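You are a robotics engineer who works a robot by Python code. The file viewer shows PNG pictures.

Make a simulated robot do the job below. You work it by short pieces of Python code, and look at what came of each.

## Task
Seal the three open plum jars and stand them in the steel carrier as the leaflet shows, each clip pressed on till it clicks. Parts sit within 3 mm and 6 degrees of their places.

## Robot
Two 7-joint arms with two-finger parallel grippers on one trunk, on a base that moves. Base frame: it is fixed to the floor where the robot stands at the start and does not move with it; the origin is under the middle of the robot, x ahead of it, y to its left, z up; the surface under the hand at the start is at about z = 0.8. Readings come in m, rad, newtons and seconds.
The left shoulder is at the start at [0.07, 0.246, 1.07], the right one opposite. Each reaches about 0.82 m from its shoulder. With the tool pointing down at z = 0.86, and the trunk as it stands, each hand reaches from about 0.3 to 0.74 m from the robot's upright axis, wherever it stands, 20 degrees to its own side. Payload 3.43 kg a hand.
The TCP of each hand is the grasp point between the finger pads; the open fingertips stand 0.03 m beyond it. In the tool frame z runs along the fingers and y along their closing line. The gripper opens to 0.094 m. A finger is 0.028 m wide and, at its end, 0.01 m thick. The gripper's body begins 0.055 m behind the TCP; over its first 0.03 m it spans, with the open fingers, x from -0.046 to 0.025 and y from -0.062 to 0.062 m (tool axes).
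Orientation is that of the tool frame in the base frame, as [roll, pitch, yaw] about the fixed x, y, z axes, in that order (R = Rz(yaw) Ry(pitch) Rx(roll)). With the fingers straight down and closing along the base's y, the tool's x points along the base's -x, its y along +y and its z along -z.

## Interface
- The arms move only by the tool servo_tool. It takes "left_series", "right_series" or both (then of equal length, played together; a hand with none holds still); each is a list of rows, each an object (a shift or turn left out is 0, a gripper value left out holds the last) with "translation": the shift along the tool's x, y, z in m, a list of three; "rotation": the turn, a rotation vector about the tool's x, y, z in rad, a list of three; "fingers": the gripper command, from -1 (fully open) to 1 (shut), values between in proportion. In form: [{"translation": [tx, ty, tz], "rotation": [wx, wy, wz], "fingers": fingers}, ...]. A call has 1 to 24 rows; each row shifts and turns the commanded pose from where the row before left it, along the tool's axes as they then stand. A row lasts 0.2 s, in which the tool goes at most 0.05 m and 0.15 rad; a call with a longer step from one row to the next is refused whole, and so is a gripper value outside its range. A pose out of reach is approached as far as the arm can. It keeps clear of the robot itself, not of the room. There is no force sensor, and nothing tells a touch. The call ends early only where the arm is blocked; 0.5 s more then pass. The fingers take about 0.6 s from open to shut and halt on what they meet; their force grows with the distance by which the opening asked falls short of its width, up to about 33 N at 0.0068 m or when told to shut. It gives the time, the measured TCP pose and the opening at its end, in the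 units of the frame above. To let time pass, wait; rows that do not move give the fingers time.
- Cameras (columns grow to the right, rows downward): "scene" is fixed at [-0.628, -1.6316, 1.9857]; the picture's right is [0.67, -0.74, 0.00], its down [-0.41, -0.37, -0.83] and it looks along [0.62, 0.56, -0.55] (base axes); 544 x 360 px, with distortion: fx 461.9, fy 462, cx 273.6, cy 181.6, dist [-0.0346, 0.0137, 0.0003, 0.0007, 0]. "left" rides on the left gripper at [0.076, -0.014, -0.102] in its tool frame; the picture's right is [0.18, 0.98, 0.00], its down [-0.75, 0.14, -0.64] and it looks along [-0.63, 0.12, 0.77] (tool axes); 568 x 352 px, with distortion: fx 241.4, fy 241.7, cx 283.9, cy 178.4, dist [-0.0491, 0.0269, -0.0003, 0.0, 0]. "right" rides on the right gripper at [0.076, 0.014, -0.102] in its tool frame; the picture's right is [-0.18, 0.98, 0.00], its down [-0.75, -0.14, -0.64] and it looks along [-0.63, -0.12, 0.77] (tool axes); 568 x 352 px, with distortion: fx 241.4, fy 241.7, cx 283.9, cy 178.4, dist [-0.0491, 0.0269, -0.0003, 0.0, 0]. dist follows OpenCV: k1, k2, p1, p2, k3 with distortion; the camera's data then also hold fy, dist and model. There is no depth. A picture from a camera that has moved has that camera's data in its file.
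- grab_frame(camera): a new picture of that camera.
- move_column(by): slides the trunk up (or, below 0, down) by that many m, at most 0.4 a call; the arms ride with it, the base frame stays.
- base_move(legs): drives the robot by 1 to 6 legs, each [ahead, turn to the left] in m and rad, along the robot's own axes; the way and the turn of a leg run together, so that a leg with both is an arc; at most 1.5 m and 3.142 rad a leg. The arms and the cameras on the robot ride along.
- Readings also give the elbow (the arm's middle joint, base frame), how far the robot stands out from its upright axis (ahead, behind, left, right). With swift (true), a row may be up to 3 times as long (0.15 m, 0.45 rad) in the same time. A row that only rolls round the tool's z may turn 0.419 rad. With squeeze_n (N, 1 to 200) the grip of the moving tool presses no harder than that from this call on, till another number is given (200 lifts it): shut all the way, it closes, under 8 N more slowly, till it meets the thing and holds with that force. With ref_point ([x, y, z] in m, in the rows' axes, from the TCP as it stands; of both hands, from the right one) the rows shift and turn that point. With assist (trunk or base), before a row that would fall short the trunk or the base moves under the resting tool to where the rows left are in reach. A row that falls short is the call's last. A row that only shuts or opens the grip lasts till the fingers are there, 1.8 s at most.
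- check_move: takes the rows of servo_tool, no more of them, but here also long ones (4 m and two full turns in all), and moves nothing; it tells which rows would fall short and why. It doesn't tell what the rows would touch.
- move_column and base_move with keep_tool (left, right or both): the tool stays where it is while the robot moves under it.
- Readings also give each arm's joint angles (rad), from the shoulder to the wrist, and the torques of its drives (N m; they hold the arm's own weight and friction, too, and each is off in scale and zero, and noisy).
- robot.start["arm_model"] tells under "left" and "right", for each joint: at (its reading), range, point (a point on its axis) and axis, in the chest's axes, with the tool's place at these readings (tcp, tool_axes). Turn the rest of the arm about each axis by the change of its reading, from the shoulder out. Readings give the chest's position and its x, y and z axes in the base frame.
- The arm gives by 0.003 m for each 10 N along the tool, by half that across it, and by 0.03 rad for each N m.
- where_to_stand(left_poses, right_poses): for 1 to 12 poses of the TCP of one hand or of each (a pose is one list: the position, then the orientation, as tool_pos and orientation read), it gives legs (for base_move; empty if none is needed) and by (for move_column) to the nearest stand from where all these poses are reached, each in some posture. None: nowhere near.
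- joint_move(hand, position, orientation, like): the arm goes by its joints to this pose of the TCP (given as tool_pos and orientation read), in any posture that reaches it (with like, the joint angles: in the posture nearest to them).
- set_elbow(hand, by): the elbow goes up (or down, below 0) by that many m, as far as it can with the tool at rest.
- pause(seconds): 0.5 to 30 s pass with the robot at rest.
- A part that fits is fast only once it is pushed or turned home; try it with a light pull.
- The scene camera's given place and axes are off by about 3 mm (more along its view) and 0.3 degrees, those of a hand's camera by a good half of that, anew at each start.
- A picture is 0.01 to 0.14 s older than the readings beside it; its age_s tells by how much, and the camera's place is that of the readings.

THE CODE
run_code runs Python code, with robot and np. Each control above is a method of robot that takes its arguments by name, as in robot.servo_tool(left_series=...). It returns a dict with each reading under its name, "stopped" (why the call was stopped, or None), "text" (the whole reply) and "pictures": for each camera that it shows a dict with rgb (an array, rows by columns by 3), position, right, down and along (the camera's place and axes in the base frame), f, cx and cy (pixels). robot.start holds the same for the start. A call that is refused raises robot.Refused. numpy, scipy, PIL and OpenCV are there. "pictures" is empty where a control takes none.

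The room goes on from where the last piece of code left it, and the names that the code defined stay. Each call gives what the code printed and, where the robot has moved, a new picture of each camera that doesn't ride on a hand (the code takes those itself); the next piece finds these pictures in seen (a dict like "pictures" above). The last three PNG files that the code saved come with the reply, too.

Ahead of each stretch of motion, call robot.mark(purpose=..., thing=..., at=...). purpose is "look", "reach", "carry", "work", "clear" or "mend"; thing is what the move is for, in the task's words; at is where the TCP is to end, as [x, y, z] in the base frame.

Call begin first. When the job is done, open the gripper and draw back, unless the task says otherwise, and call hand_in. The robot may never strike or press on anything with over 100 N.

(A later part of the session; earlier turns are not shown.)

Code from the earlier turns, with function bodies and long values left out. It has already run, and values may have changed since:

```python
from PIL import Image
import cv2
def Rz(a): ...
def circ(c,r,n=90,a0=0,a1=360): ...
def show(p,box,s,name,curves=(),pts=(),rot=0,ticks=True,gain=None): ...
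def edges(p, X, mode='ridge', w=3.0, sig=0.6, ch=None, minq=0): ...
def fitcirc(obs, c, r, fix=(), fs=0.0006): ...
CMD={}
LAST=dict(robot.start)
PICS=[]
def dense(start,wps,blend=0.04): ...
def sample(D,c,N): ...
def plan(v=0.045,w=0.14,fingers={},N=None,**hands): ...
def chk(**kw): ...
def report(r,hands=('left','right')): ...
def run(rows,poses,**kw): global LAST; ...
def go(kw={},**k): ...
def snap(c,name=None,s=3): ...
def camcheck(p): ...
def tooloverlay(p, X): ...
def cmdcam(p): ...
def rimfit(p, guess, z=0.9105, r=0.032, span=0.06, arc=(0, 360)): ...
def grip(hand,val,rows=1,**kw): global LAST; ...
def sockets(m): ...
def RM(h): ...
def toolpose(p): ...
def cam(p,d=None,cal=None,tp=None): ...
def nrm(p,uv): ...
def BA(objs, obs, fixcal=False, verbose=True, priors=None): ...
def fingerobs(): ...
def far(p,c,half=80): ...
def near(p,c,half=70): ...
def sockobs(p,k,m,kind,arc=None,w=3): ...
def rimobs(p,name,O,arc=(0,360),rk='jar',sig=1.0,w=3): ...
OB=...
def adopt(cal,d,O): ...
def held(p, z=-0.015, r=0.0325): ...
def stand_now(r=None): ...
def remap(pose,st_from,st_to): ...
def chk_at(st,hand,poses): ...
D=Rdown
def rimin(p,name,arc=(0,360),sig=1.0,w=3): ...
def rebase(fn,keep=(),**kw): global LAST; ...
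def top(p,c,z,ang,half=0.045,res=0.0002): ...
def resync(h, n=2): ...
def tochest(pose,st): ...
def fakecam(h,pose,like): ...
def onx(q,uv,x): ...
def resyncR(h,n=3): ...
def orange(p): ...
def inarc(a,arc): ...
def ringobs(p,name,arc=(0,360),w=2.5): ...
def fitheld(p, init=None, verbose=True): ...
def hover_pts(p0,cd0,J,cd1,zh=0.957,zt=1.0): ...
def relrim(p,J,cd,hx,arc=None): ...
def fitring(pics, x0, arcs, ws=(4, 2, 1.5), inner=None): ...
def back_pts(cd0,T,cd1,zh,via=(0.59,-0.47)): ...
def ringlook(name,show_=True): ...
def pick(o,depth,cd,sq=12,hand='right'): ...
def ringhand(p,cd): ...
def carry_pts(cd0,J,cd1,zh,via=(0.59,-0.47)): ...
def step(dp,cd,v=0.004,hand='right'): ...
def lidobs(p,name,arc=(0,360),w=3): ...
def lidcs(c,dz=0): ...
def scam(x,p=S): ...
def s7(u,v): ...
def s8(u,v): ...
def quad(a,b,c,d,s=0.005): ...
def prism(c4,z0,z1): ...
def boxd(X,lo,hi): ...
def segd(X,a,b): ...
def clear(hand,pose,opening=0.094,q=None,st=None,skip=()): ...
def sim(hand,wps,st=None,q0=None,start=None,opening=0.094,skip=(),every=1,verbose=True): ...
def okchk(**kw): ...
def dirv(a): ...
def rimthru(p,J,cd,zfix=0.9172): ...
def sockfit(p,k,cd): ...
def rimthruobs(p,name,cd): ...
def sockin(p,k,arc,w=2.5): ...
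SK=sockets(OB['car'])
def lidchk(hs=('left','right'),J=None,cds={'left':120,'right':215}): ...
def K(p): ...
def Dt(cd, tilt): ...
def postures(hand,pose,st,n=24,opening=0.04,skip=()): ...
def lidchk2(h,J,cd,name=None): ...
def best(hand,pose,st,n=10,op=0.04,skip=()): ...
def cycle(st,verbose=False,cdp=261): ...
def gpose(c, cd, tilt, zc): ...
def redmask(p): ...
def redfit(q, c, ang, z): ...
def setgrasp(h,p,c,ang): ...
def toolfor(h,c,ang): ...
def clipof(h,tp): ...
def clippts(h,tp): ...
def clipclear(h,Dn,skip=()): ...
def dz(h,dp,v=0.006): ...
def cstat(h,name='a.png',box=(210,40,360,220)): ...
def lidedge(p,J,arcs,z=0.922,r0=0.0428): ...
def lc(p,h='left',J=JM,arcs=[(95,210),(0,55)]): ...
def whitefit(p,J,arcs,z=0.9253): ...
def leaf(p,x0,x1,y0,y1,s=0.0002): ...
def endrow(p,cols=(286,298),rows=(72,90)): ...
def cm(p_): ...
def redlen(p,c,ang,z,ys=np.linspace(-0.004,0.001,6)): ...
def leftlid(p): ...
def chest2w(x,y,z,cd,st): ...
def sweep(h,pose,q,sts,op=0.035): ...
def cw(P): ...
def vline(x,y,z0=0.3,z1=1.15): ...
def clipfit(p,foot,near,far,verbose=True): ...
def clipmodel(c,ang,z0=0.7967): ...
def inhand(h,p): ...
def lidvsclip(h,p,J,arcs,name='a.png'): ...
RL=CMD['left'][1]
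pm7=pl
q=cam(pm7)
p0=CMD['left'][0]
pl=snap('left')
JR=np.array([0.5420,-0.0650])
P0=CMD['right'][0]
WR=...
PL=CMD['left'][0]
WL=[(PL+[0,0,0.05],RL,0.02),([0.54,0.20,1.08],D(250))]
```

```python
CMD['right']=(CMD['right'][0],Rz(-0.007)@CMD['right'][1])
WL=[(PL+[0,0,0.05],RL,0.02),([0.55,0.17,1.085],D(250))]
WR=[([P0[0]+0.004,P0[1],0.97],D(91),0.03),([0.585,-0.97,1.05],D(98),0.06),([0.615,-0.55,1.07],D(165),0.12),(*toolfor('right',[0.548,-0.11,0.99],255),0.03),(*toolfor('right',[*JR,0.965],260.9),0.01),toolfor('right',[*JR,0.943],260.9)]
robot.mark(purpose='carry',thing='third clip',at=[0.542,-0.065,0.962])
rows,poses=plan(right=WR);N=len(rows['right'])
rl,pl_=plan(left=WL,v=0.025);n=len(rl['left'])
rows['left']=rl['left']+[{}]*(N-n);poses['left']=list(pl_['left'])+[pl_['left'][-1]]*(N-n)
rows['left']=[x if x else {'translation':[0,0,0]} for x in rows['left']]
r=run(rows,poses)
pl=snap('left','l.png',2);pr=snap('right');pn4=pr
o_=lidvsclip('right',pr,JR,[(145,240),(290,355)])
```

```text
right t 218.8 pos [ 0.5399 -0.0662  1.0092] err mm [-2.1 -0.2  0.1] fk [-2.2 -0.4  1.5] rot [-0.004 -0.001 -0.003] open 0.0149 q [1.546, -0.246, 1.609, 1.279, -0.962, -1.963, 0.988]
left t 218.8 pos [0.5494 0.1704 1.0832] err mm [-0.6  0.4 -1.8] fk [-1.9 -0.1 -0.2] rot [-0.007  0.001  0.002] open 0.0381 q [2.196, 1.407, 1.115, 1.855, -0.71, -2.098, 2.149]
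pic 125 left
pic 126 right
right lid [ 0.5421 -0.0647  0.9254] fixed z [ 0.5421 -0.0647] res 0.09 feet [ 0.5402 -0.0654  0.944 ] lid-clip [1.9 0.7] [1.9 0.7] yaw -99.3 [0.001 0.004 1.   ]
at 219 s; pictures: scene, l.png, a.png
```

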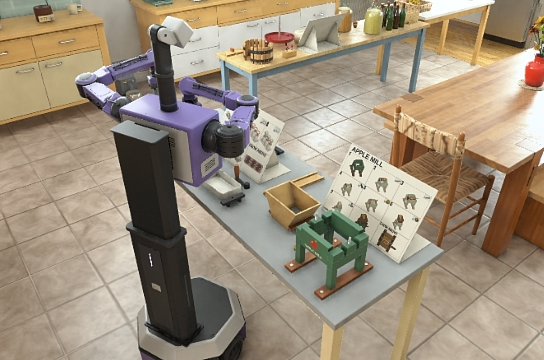

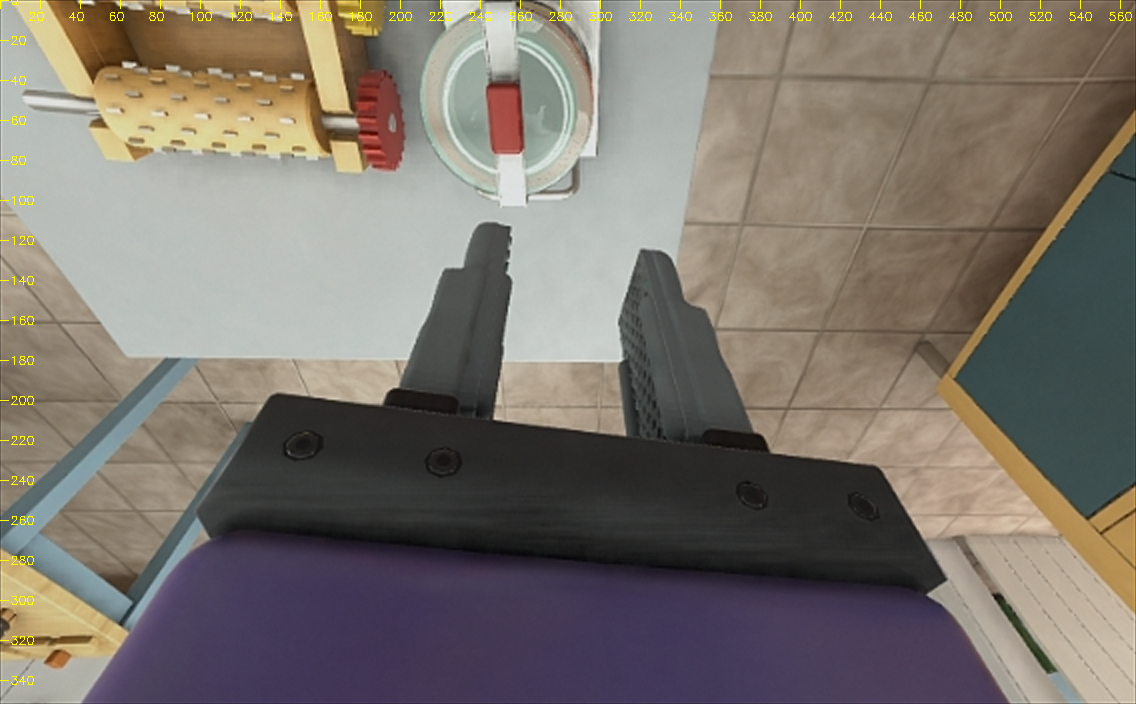

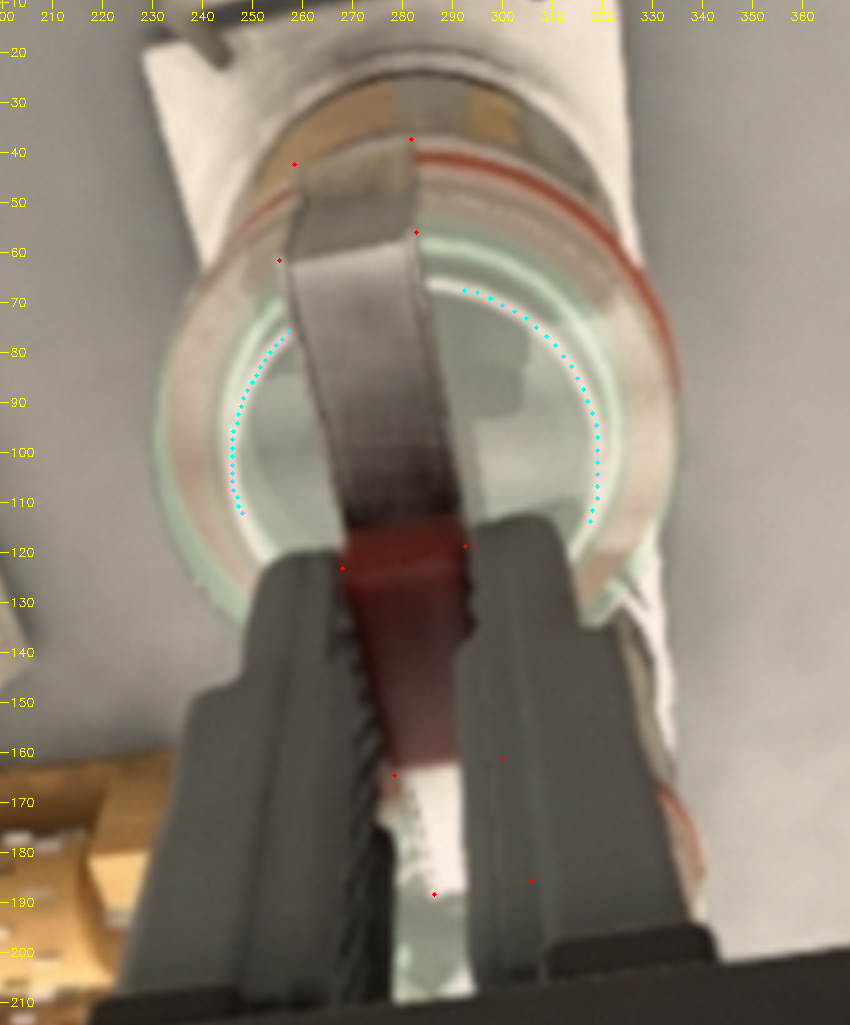

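```python
robot.mark(purpose='work',thing='third clip',at=[0.542,-0.065,0.961])
RR=Rz(np.radians(0.2))@CMD['right'][1];p0=CMD['right'][0]+[0.0016,0.0005,0]
r=go(right=[(p0+[0,0,-0.007],RR,0.002),(p0+[0,0,-0.037],RR)],v=0.01)
print(LAST['right_joint torques'])
pr=snap('right');o_=lidvsclip('right',pr,JR,[(165,240),(292,350)])
```

```text
right t 220.3 pos [ 0.543  -0.0648  0.9726] err mm [-0.6  0.7  0.5] fk [-2.3  1.8  1. ] rot [-0.003  0.     0.006] open 0.0149 q [1.463, -0.251, 1.574, 1.262, -1.061, -1.909, 0.941]
[9.22, -1.26, 5.97, 0.54, -0.06, 0.03, -0.09]
pic 127 right
right lid [ 0.5427 -0.0637  0.9248] fixed z [ 0.5427 -0.0638] res 0.06 feet [ 0.5424 -0.0635  0.9071] lid-clip [ 0.4 -0.3] [ 0.3 -0.4] yaw -98.7 [0.    0.002 1.   ]
at 220 s; pictures: scene, a.png
```

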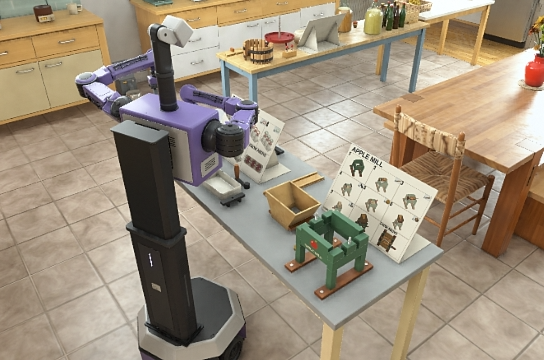

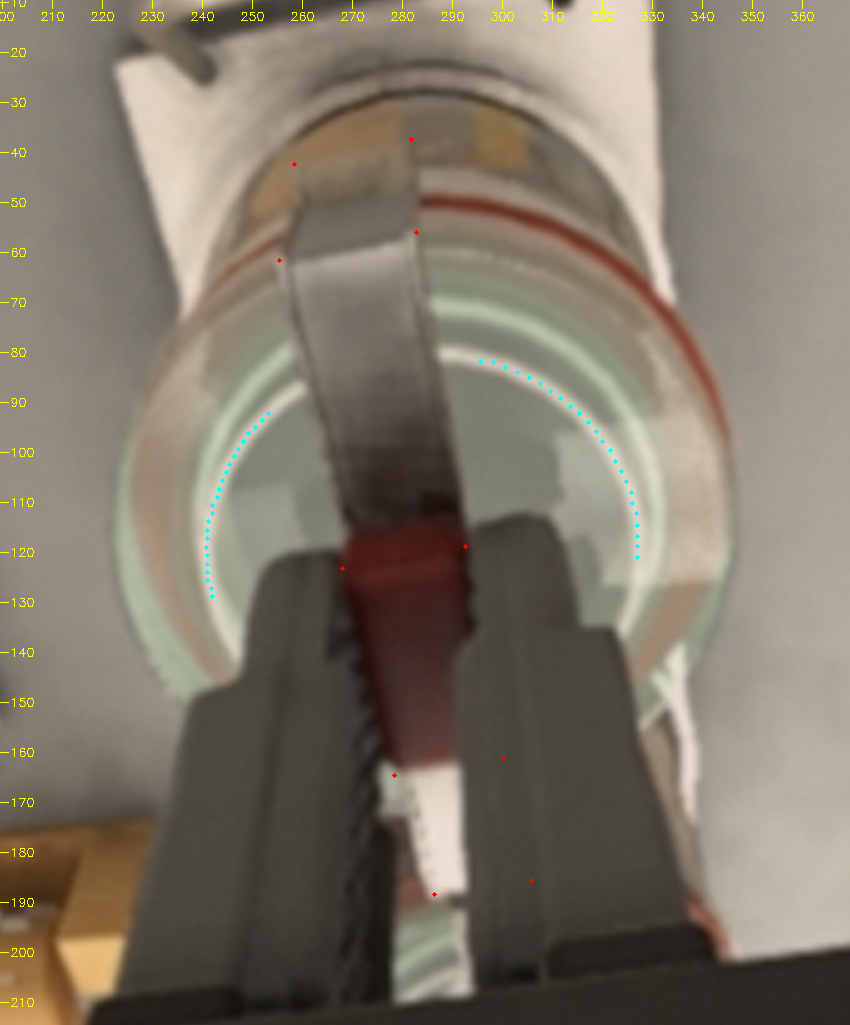

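```python
r=dz('right',[0,-0.0008,-0.0208],v=0.004)
pr=snap('right');pn6=pr;o_=lidvsclip('right',pr,JR,[(175,240),(292,345)])
```

```text
right t 222.2 pos [ 0.5418 -0.0661  0.962 ] err mm [-1.8  0.2 10.7] fk [-4.   0.9  8.9] rot [-0.002 -0.001  0.003] open 0.0149 q [1.438, -0.25, 1.564, 1.26, -1.096, -1.89, 0.929]
   torques [4.98, -1.08, 1.19, -0.2, 0.18, 0.03, -0.1]
pic 128 right
right lid [ 0.5418 -0.0648  0.9251] fixed z [ 0.5418 -0.0649] res 0.06 feet [ 0.5405 -0.0651  0.8949] lid-clip [1.3 0.3] [1.3 0.2] yaw -98.7 [-0.002  0.     1.   ]
at 222 s; pictures: scene, a.png
```

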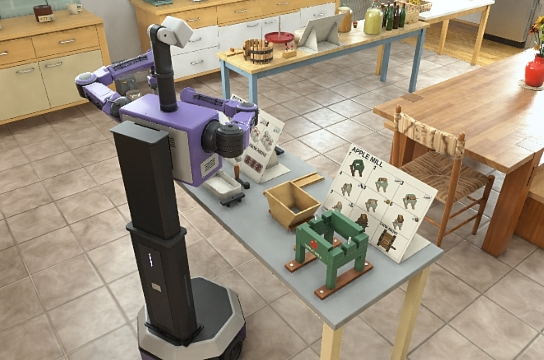

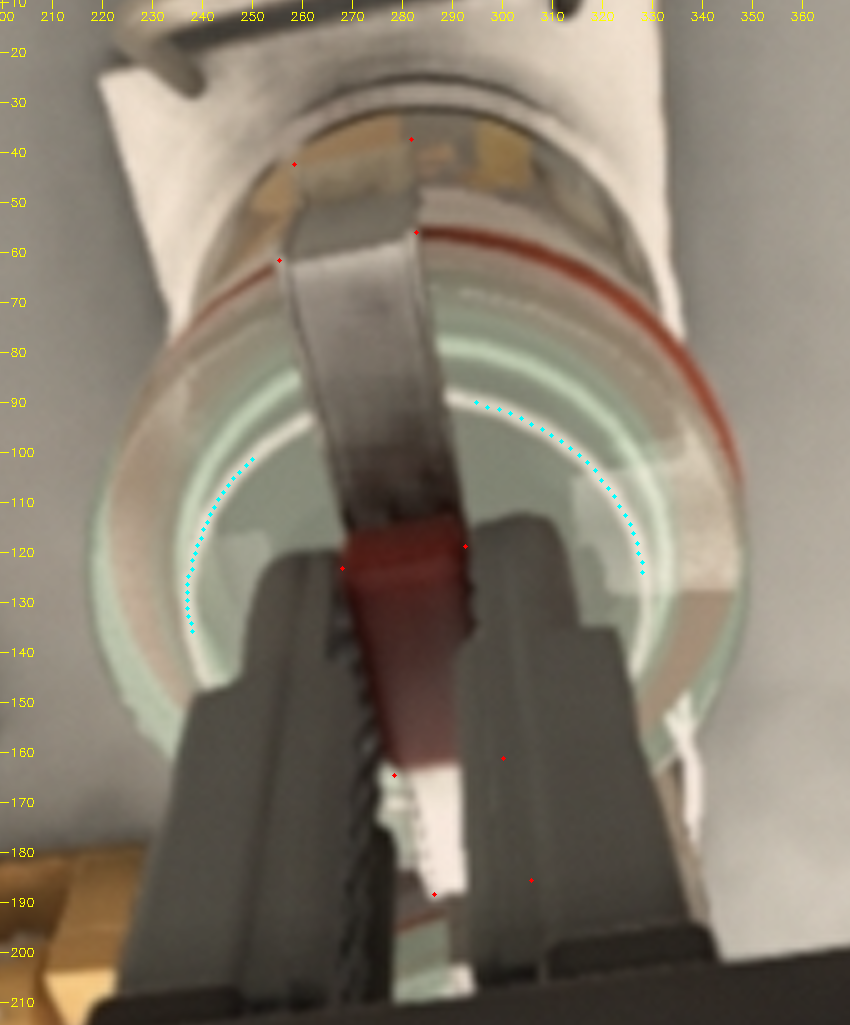

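```python
robot.mark(purpose='work',thing='third clip (light pull)',at=[0.542,-0.065,0.964])
r=dz('right',[0,0,0.0138],v=0.004)
pr=snap('right');pn7=pr;o_=lidvsclip('right',pr,JR,[(175,240),(292,345)],None)
A=show(cam(pn6),(200,10,370,215),4,None);B=show(cam(pn7),(200,10,370,215),4,None,curves=[circ(SK[2],0.0484,40,200,320)]);Image.fromarray(np.hstack([A,B])).save('a.png')
```

```text
right t 224.0 pos [ 0.5414 -0.0666  0.9622] err mm [-2.2 -0.3 -2.9] fk [-1.1  1.5 -0.7] rot [-0.003 -0.001  0.001] open 0.0149 q [1.454, -0.248, 1.559, 1.264, -1.077, -1.888, 0.93]
   torques [11.68, -1.75, 8.17, 0.94, 0.01, 0.04, -0.03]
pic 129 right
right lid [ 0.5438 -0.0648  0.9274] fixed z [ 0.544  -0.0644] res 0.08 feet [ 0.5423 -0.0652  0.8971] lid-clip [1.4 0.4] [1.7 0.8] yaw -98.8 [0.001 0.004 1.   ]
at 224 s; pictures: scene, a.png
```

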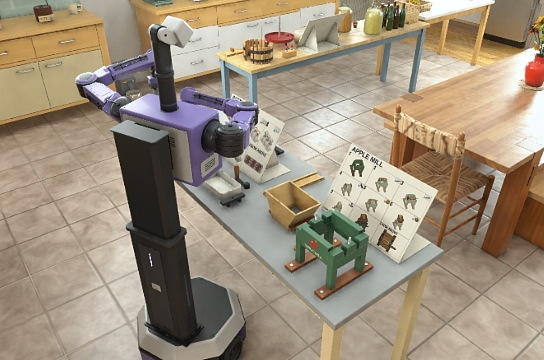

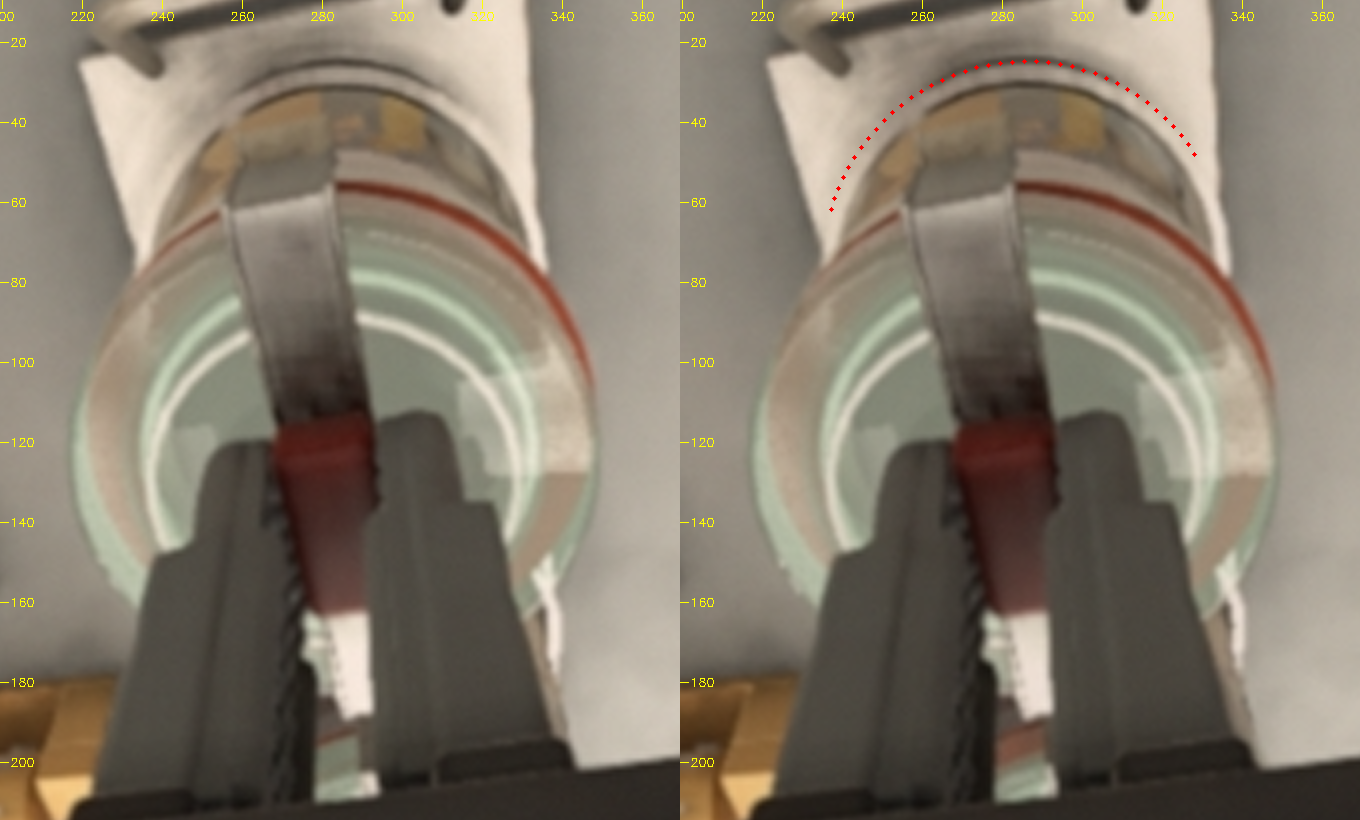

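```python
def neckfit(p,J,z,arcs):
    q=cam(p);x=np.array([*J,z,0.0325])
    for w in (3,2,1.5):
        ob=[(q,edges(q,circ(x[:3],x[3],24,*a),'ridge',w,sig=0.8,ch=[0,1,0])[0]) for a in arcs]
        x,e=fitcirc(ob,x[:3],x[3],'rz')
    return x,e
def sock2(p,k,arcs):
    q=cam(p);x=np.array([*SK[k],0.0484])
    for w in (3,2,1.5):
        ob=[(q,edges(q,circ(x[:3],x[3],24,*a),'down',w,sig=0.8)[0]) for a in arcs]
        x,e=fitcirc(ob,x[:3],x[3],'rz')
    return x,e
for p_ in (pn4,PICS[127],pn6,pn7):
    L,_,_=whitefit(p_,JR,[(175,240),(292,345)]);n,e=neckfit(p_,L[:2],L[2]-0.0083,[(195,240),(295,330)]);s,e2=sock2(p_,2,[(215,305)])
    print(p_['id'],'lid',np.round(L[:3],4),'neck',np.round(n[:2],4),'sock',np.round(s[:2],4),round(e2*1e3,2),'neck-sock',np.round((n[:2]-s[:2])*1e3,1))
```

```text
126 lid [ 0.542  -0.0648  0.9259] neck [ 0.541  -0.0652] sock [ 0.5409 -0.0648] 0.09 neck-sock [ 0.1 -0.4]
127 lid [ 0.5427 -0.0638  0.9251] neck [ 0.5417 -0.0641] sock [ 0.5416 -0.0636] 0.08 neck-sock [ 0.2 -0.5]
128 lid [ 0.5418 -0.0648  0.9251] neck [ 0.5409 -0.0651] sock [ 0.5405 -0.0646] 0.07 neck-sock [ 0.4 -0.5]
129 lid [ 0.5438 -0.0648  0.9274] neck [ 0.5428 -0.0651] sock [ 0.5409 -0.0648] 0.08 neck-sock [ 1.9 -0.3]
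at 224 s; pictures: none, as the robot has not moved
```

```python
robot.mark(purpose='carry',thing='right jar back onto its socket floor',at=[0.5405,-0.0655,0.961])
p0=CMD['right'][0]
r=go(right=[(p0+[-0.0024,0.0002,0.0003],RR,0.0003),(p0+[-0.0020,0.0002,-0.0048],RR)],v=0.0015)
print(LAST['right_joint torques'])
p_=snap('right');L,_,_=whitefit(p_,JR,[(175,240),(292,345)]);n,e=neckfit(p_,L[:2],L[2]-0.0083,[(195,240),(295,330)]);s,e2=sock2(p_,2,[(215,305)])
print('lid',np.round(L[:3],4),'neck-sock',np.round((n[:2]-s[:2])*1e3,1))
```

```text
right t 225.7 pos [ 0.5381 -0.0659  0.9596] err mm [-3.5  0.2 -0.7] fk [-2.3  0.2 -0.3] rot [-0.001 -0.001  0.003] open 0.0149 q [1.438, -0.246, 1.567, 1.274, -1.093, -1.899, 0.942]
[9.91, -1.11, 6.11, 0.71, 0.1, -0.06, -0.02]
pic 130 right
lid [ 0.5404 -0.0649  0.9244] neck-sock [-1.1 -0.3]
at 226 s; pictures: scene
```

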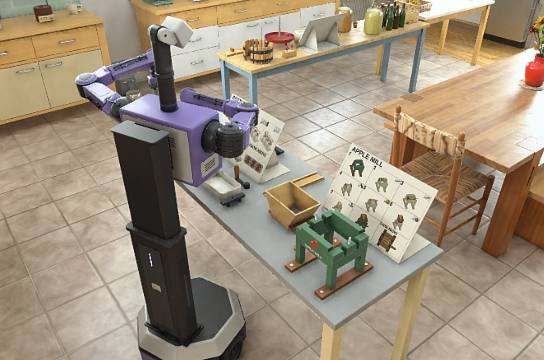

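```python
robot.mark(purpose='clear',thing='third clip',at=[0.53,-0.09,1.09])
r=grip('right',0.2)
p0=CMD['right'][0]
WR=[(p0+[0,0,0.05],RR,0.02),([0.535,-0.085,1.09],D(228))]
sim('right',WR,opening=0.094,skip=('jars',))
if okchk(right=WR):
    r=go(right=WR,left=[(CMD['left'][0],CMD['left'][1])],v=0.03,fingers={'right':(-1,0.35),'left':(-1,0)})
    pr=snap('right','r.png',2);pl=snap('left','l.png',2)
```

```text
right t 226.4 pos [ 0.5394 -0.0667  0.9595] err mm [-2.2 -0.6 -0.8] fk [-2.2 -0.2 -0.3] rot [-0.001 -0.001  0.003] open 0.0378 q [1.438, -0.244, 1.567, 1.276, -1.093, -1.897, 0.942]
min clear 0.132 ('plumleaf', 'tip', array([ 0.542, -0.066,  0.968])) ik err 0.0002 q end [ 1.79 -0.18  1.62  1.36 -0.7  -1.98  1.59]
7 rows: every row is in reach
right t 229.3 pos [ 0.5328 -0.0829  1.0902] err mm [-2.2  2.1  0.2] fk [-3.9  2.1  0.5] rot [ 0.003 -0.002  0.003] open 0.0939 q [1.792, -0.187, 1.613, 1.36, -0.712, -1.976, 1.59]
left t 229.3 pos [0.5485 0.1694 1.0839] err mm [-1.5 -0.6 -1.1] fk [-2.3  0.4 -0.4] rot [-0.006 -0.001 -0.   ] open 0.0939 q [2.194, 1.408, 1.114, 1.859, -0.716, -2.093, 2.145]
pic 131 right
pic 132 left
at 229 s; pictures: scene, r.png, l.png
```

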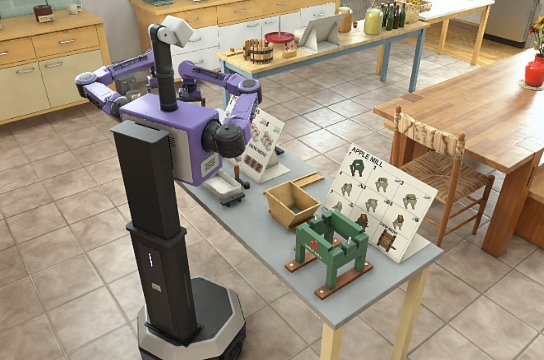

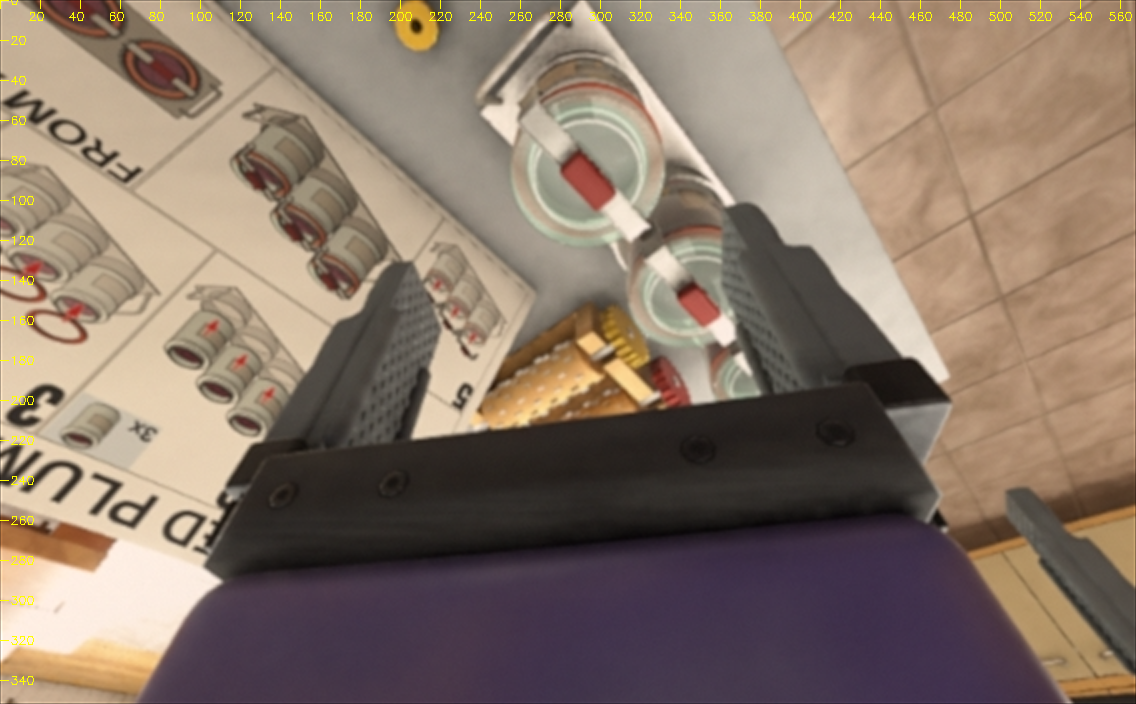

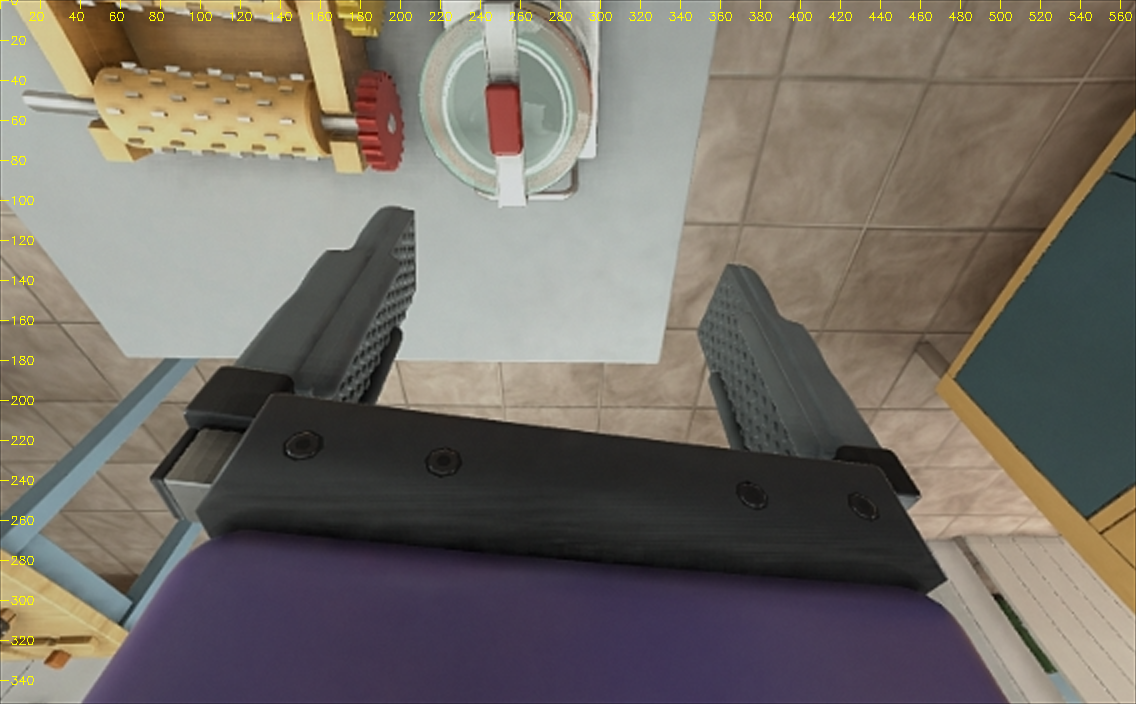

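```python
for nm,p_,k,arcs in [('right',pr,2,[(110,240),(285,420)]),('middle',pr,1,[(285,410),(200,240)]),('left',pl,0,[(110,240),(285,420)])]:
    L,e,_=whitefit(p_,SK[k][:2]+([0,-0.002] if k==0 else [0,0.0005]),arcs)
    try: c,L_,W_,A_=redfit(cam(p_),L[:2],np.radians(81),0.9345)
    except Exception as ex: c,A_=np.full(3,np.nan),np.nan
    print(nm,'lid',np.round(L[:3],4),'lid-socket mm',np.round((L[:2]-SK[k][:2])*1e3,1),'clip-lid mm',np.round((c[:2]-L[:2])*1e3,1),'clip axis %.1f (carrier 80.9)'%A_)
ps=snap('scene');s0=robot.start['pictures']['scene']['rgb']
A=cv2.resize(s0[80:335,150:450],None,fx=2.6,fy=2.6,interpolation=cv2.INTER_CUBIC);B=cv2.resize(ps['rgb'][80:335,150:450],None,fx=2.6,fy=2.6,interpolation=cv2.INTER_CUBIC)
Image.fromarray(np.hstack([A,B])).save('a.png')
show(cam(pr),(230,0,400,210),5,'b.png',rot=180,ticks=False)
```

```text
right lid [ 0.5408 -0.0639  0.9243] lid-socket mm [0.  1.6] clip-lid mm [-1.5 -1. ] clip axis 80.9 (carrier 80.9)
middle lid [0.5599 0.0434 0.9227] lid-socket mm [1.9 2.2] clip-lid mm [-2.  -1.3] clip axis 80.6 (carrier 80.9)
left lid [0.5761 0.1463 0.925 ] lid-socket mm [ 0.9 -1.5] clip-lid mm [-0.5  0.6] clip axis 80.8 (carrier 80.9)
pic 133 scene
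at 229 s; pictures: a.png, b.png
```

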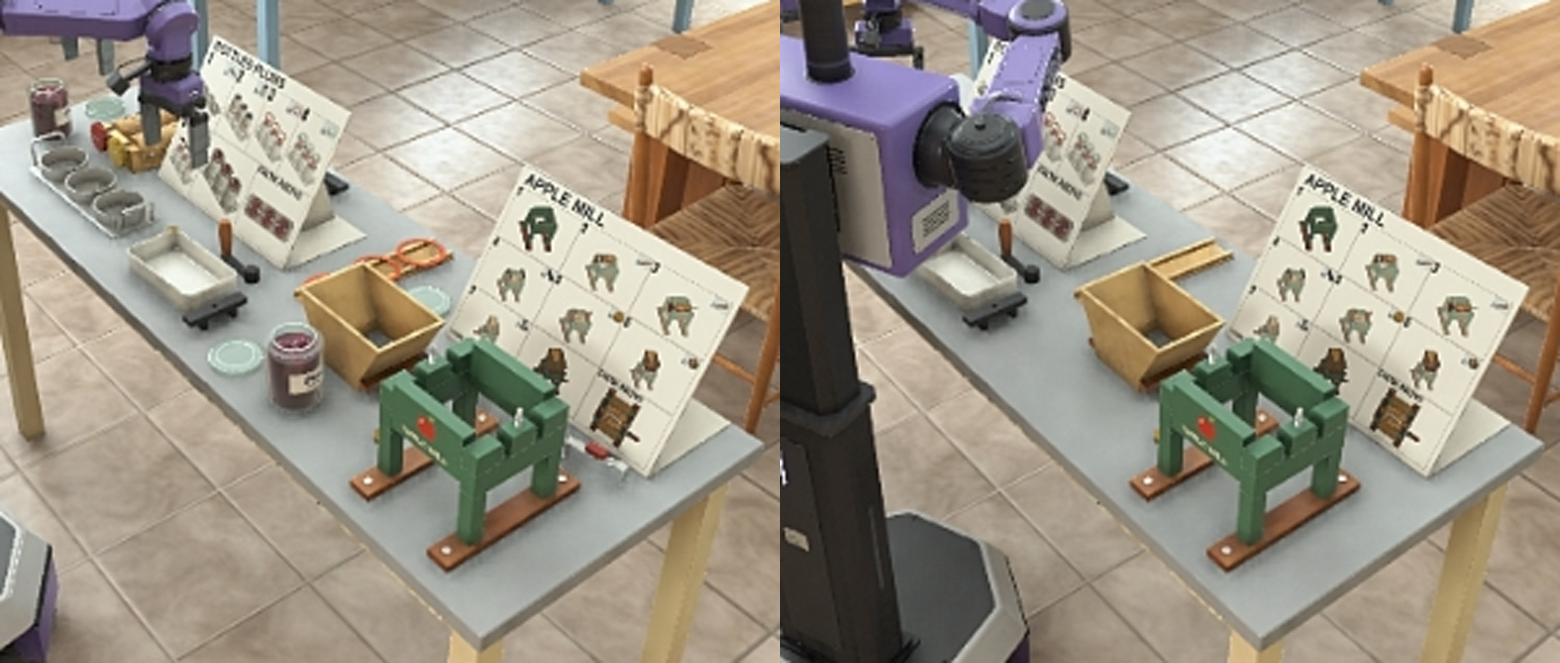

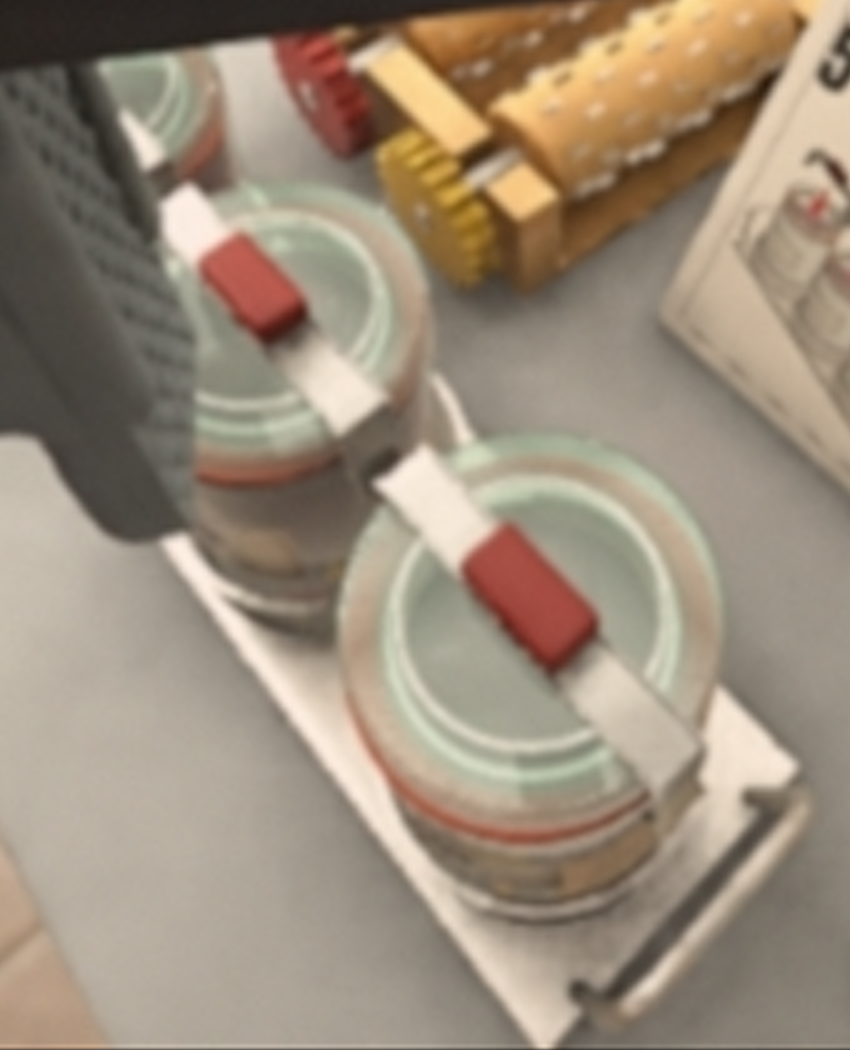

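Request:
hand_in()

```text
Handed in.
```

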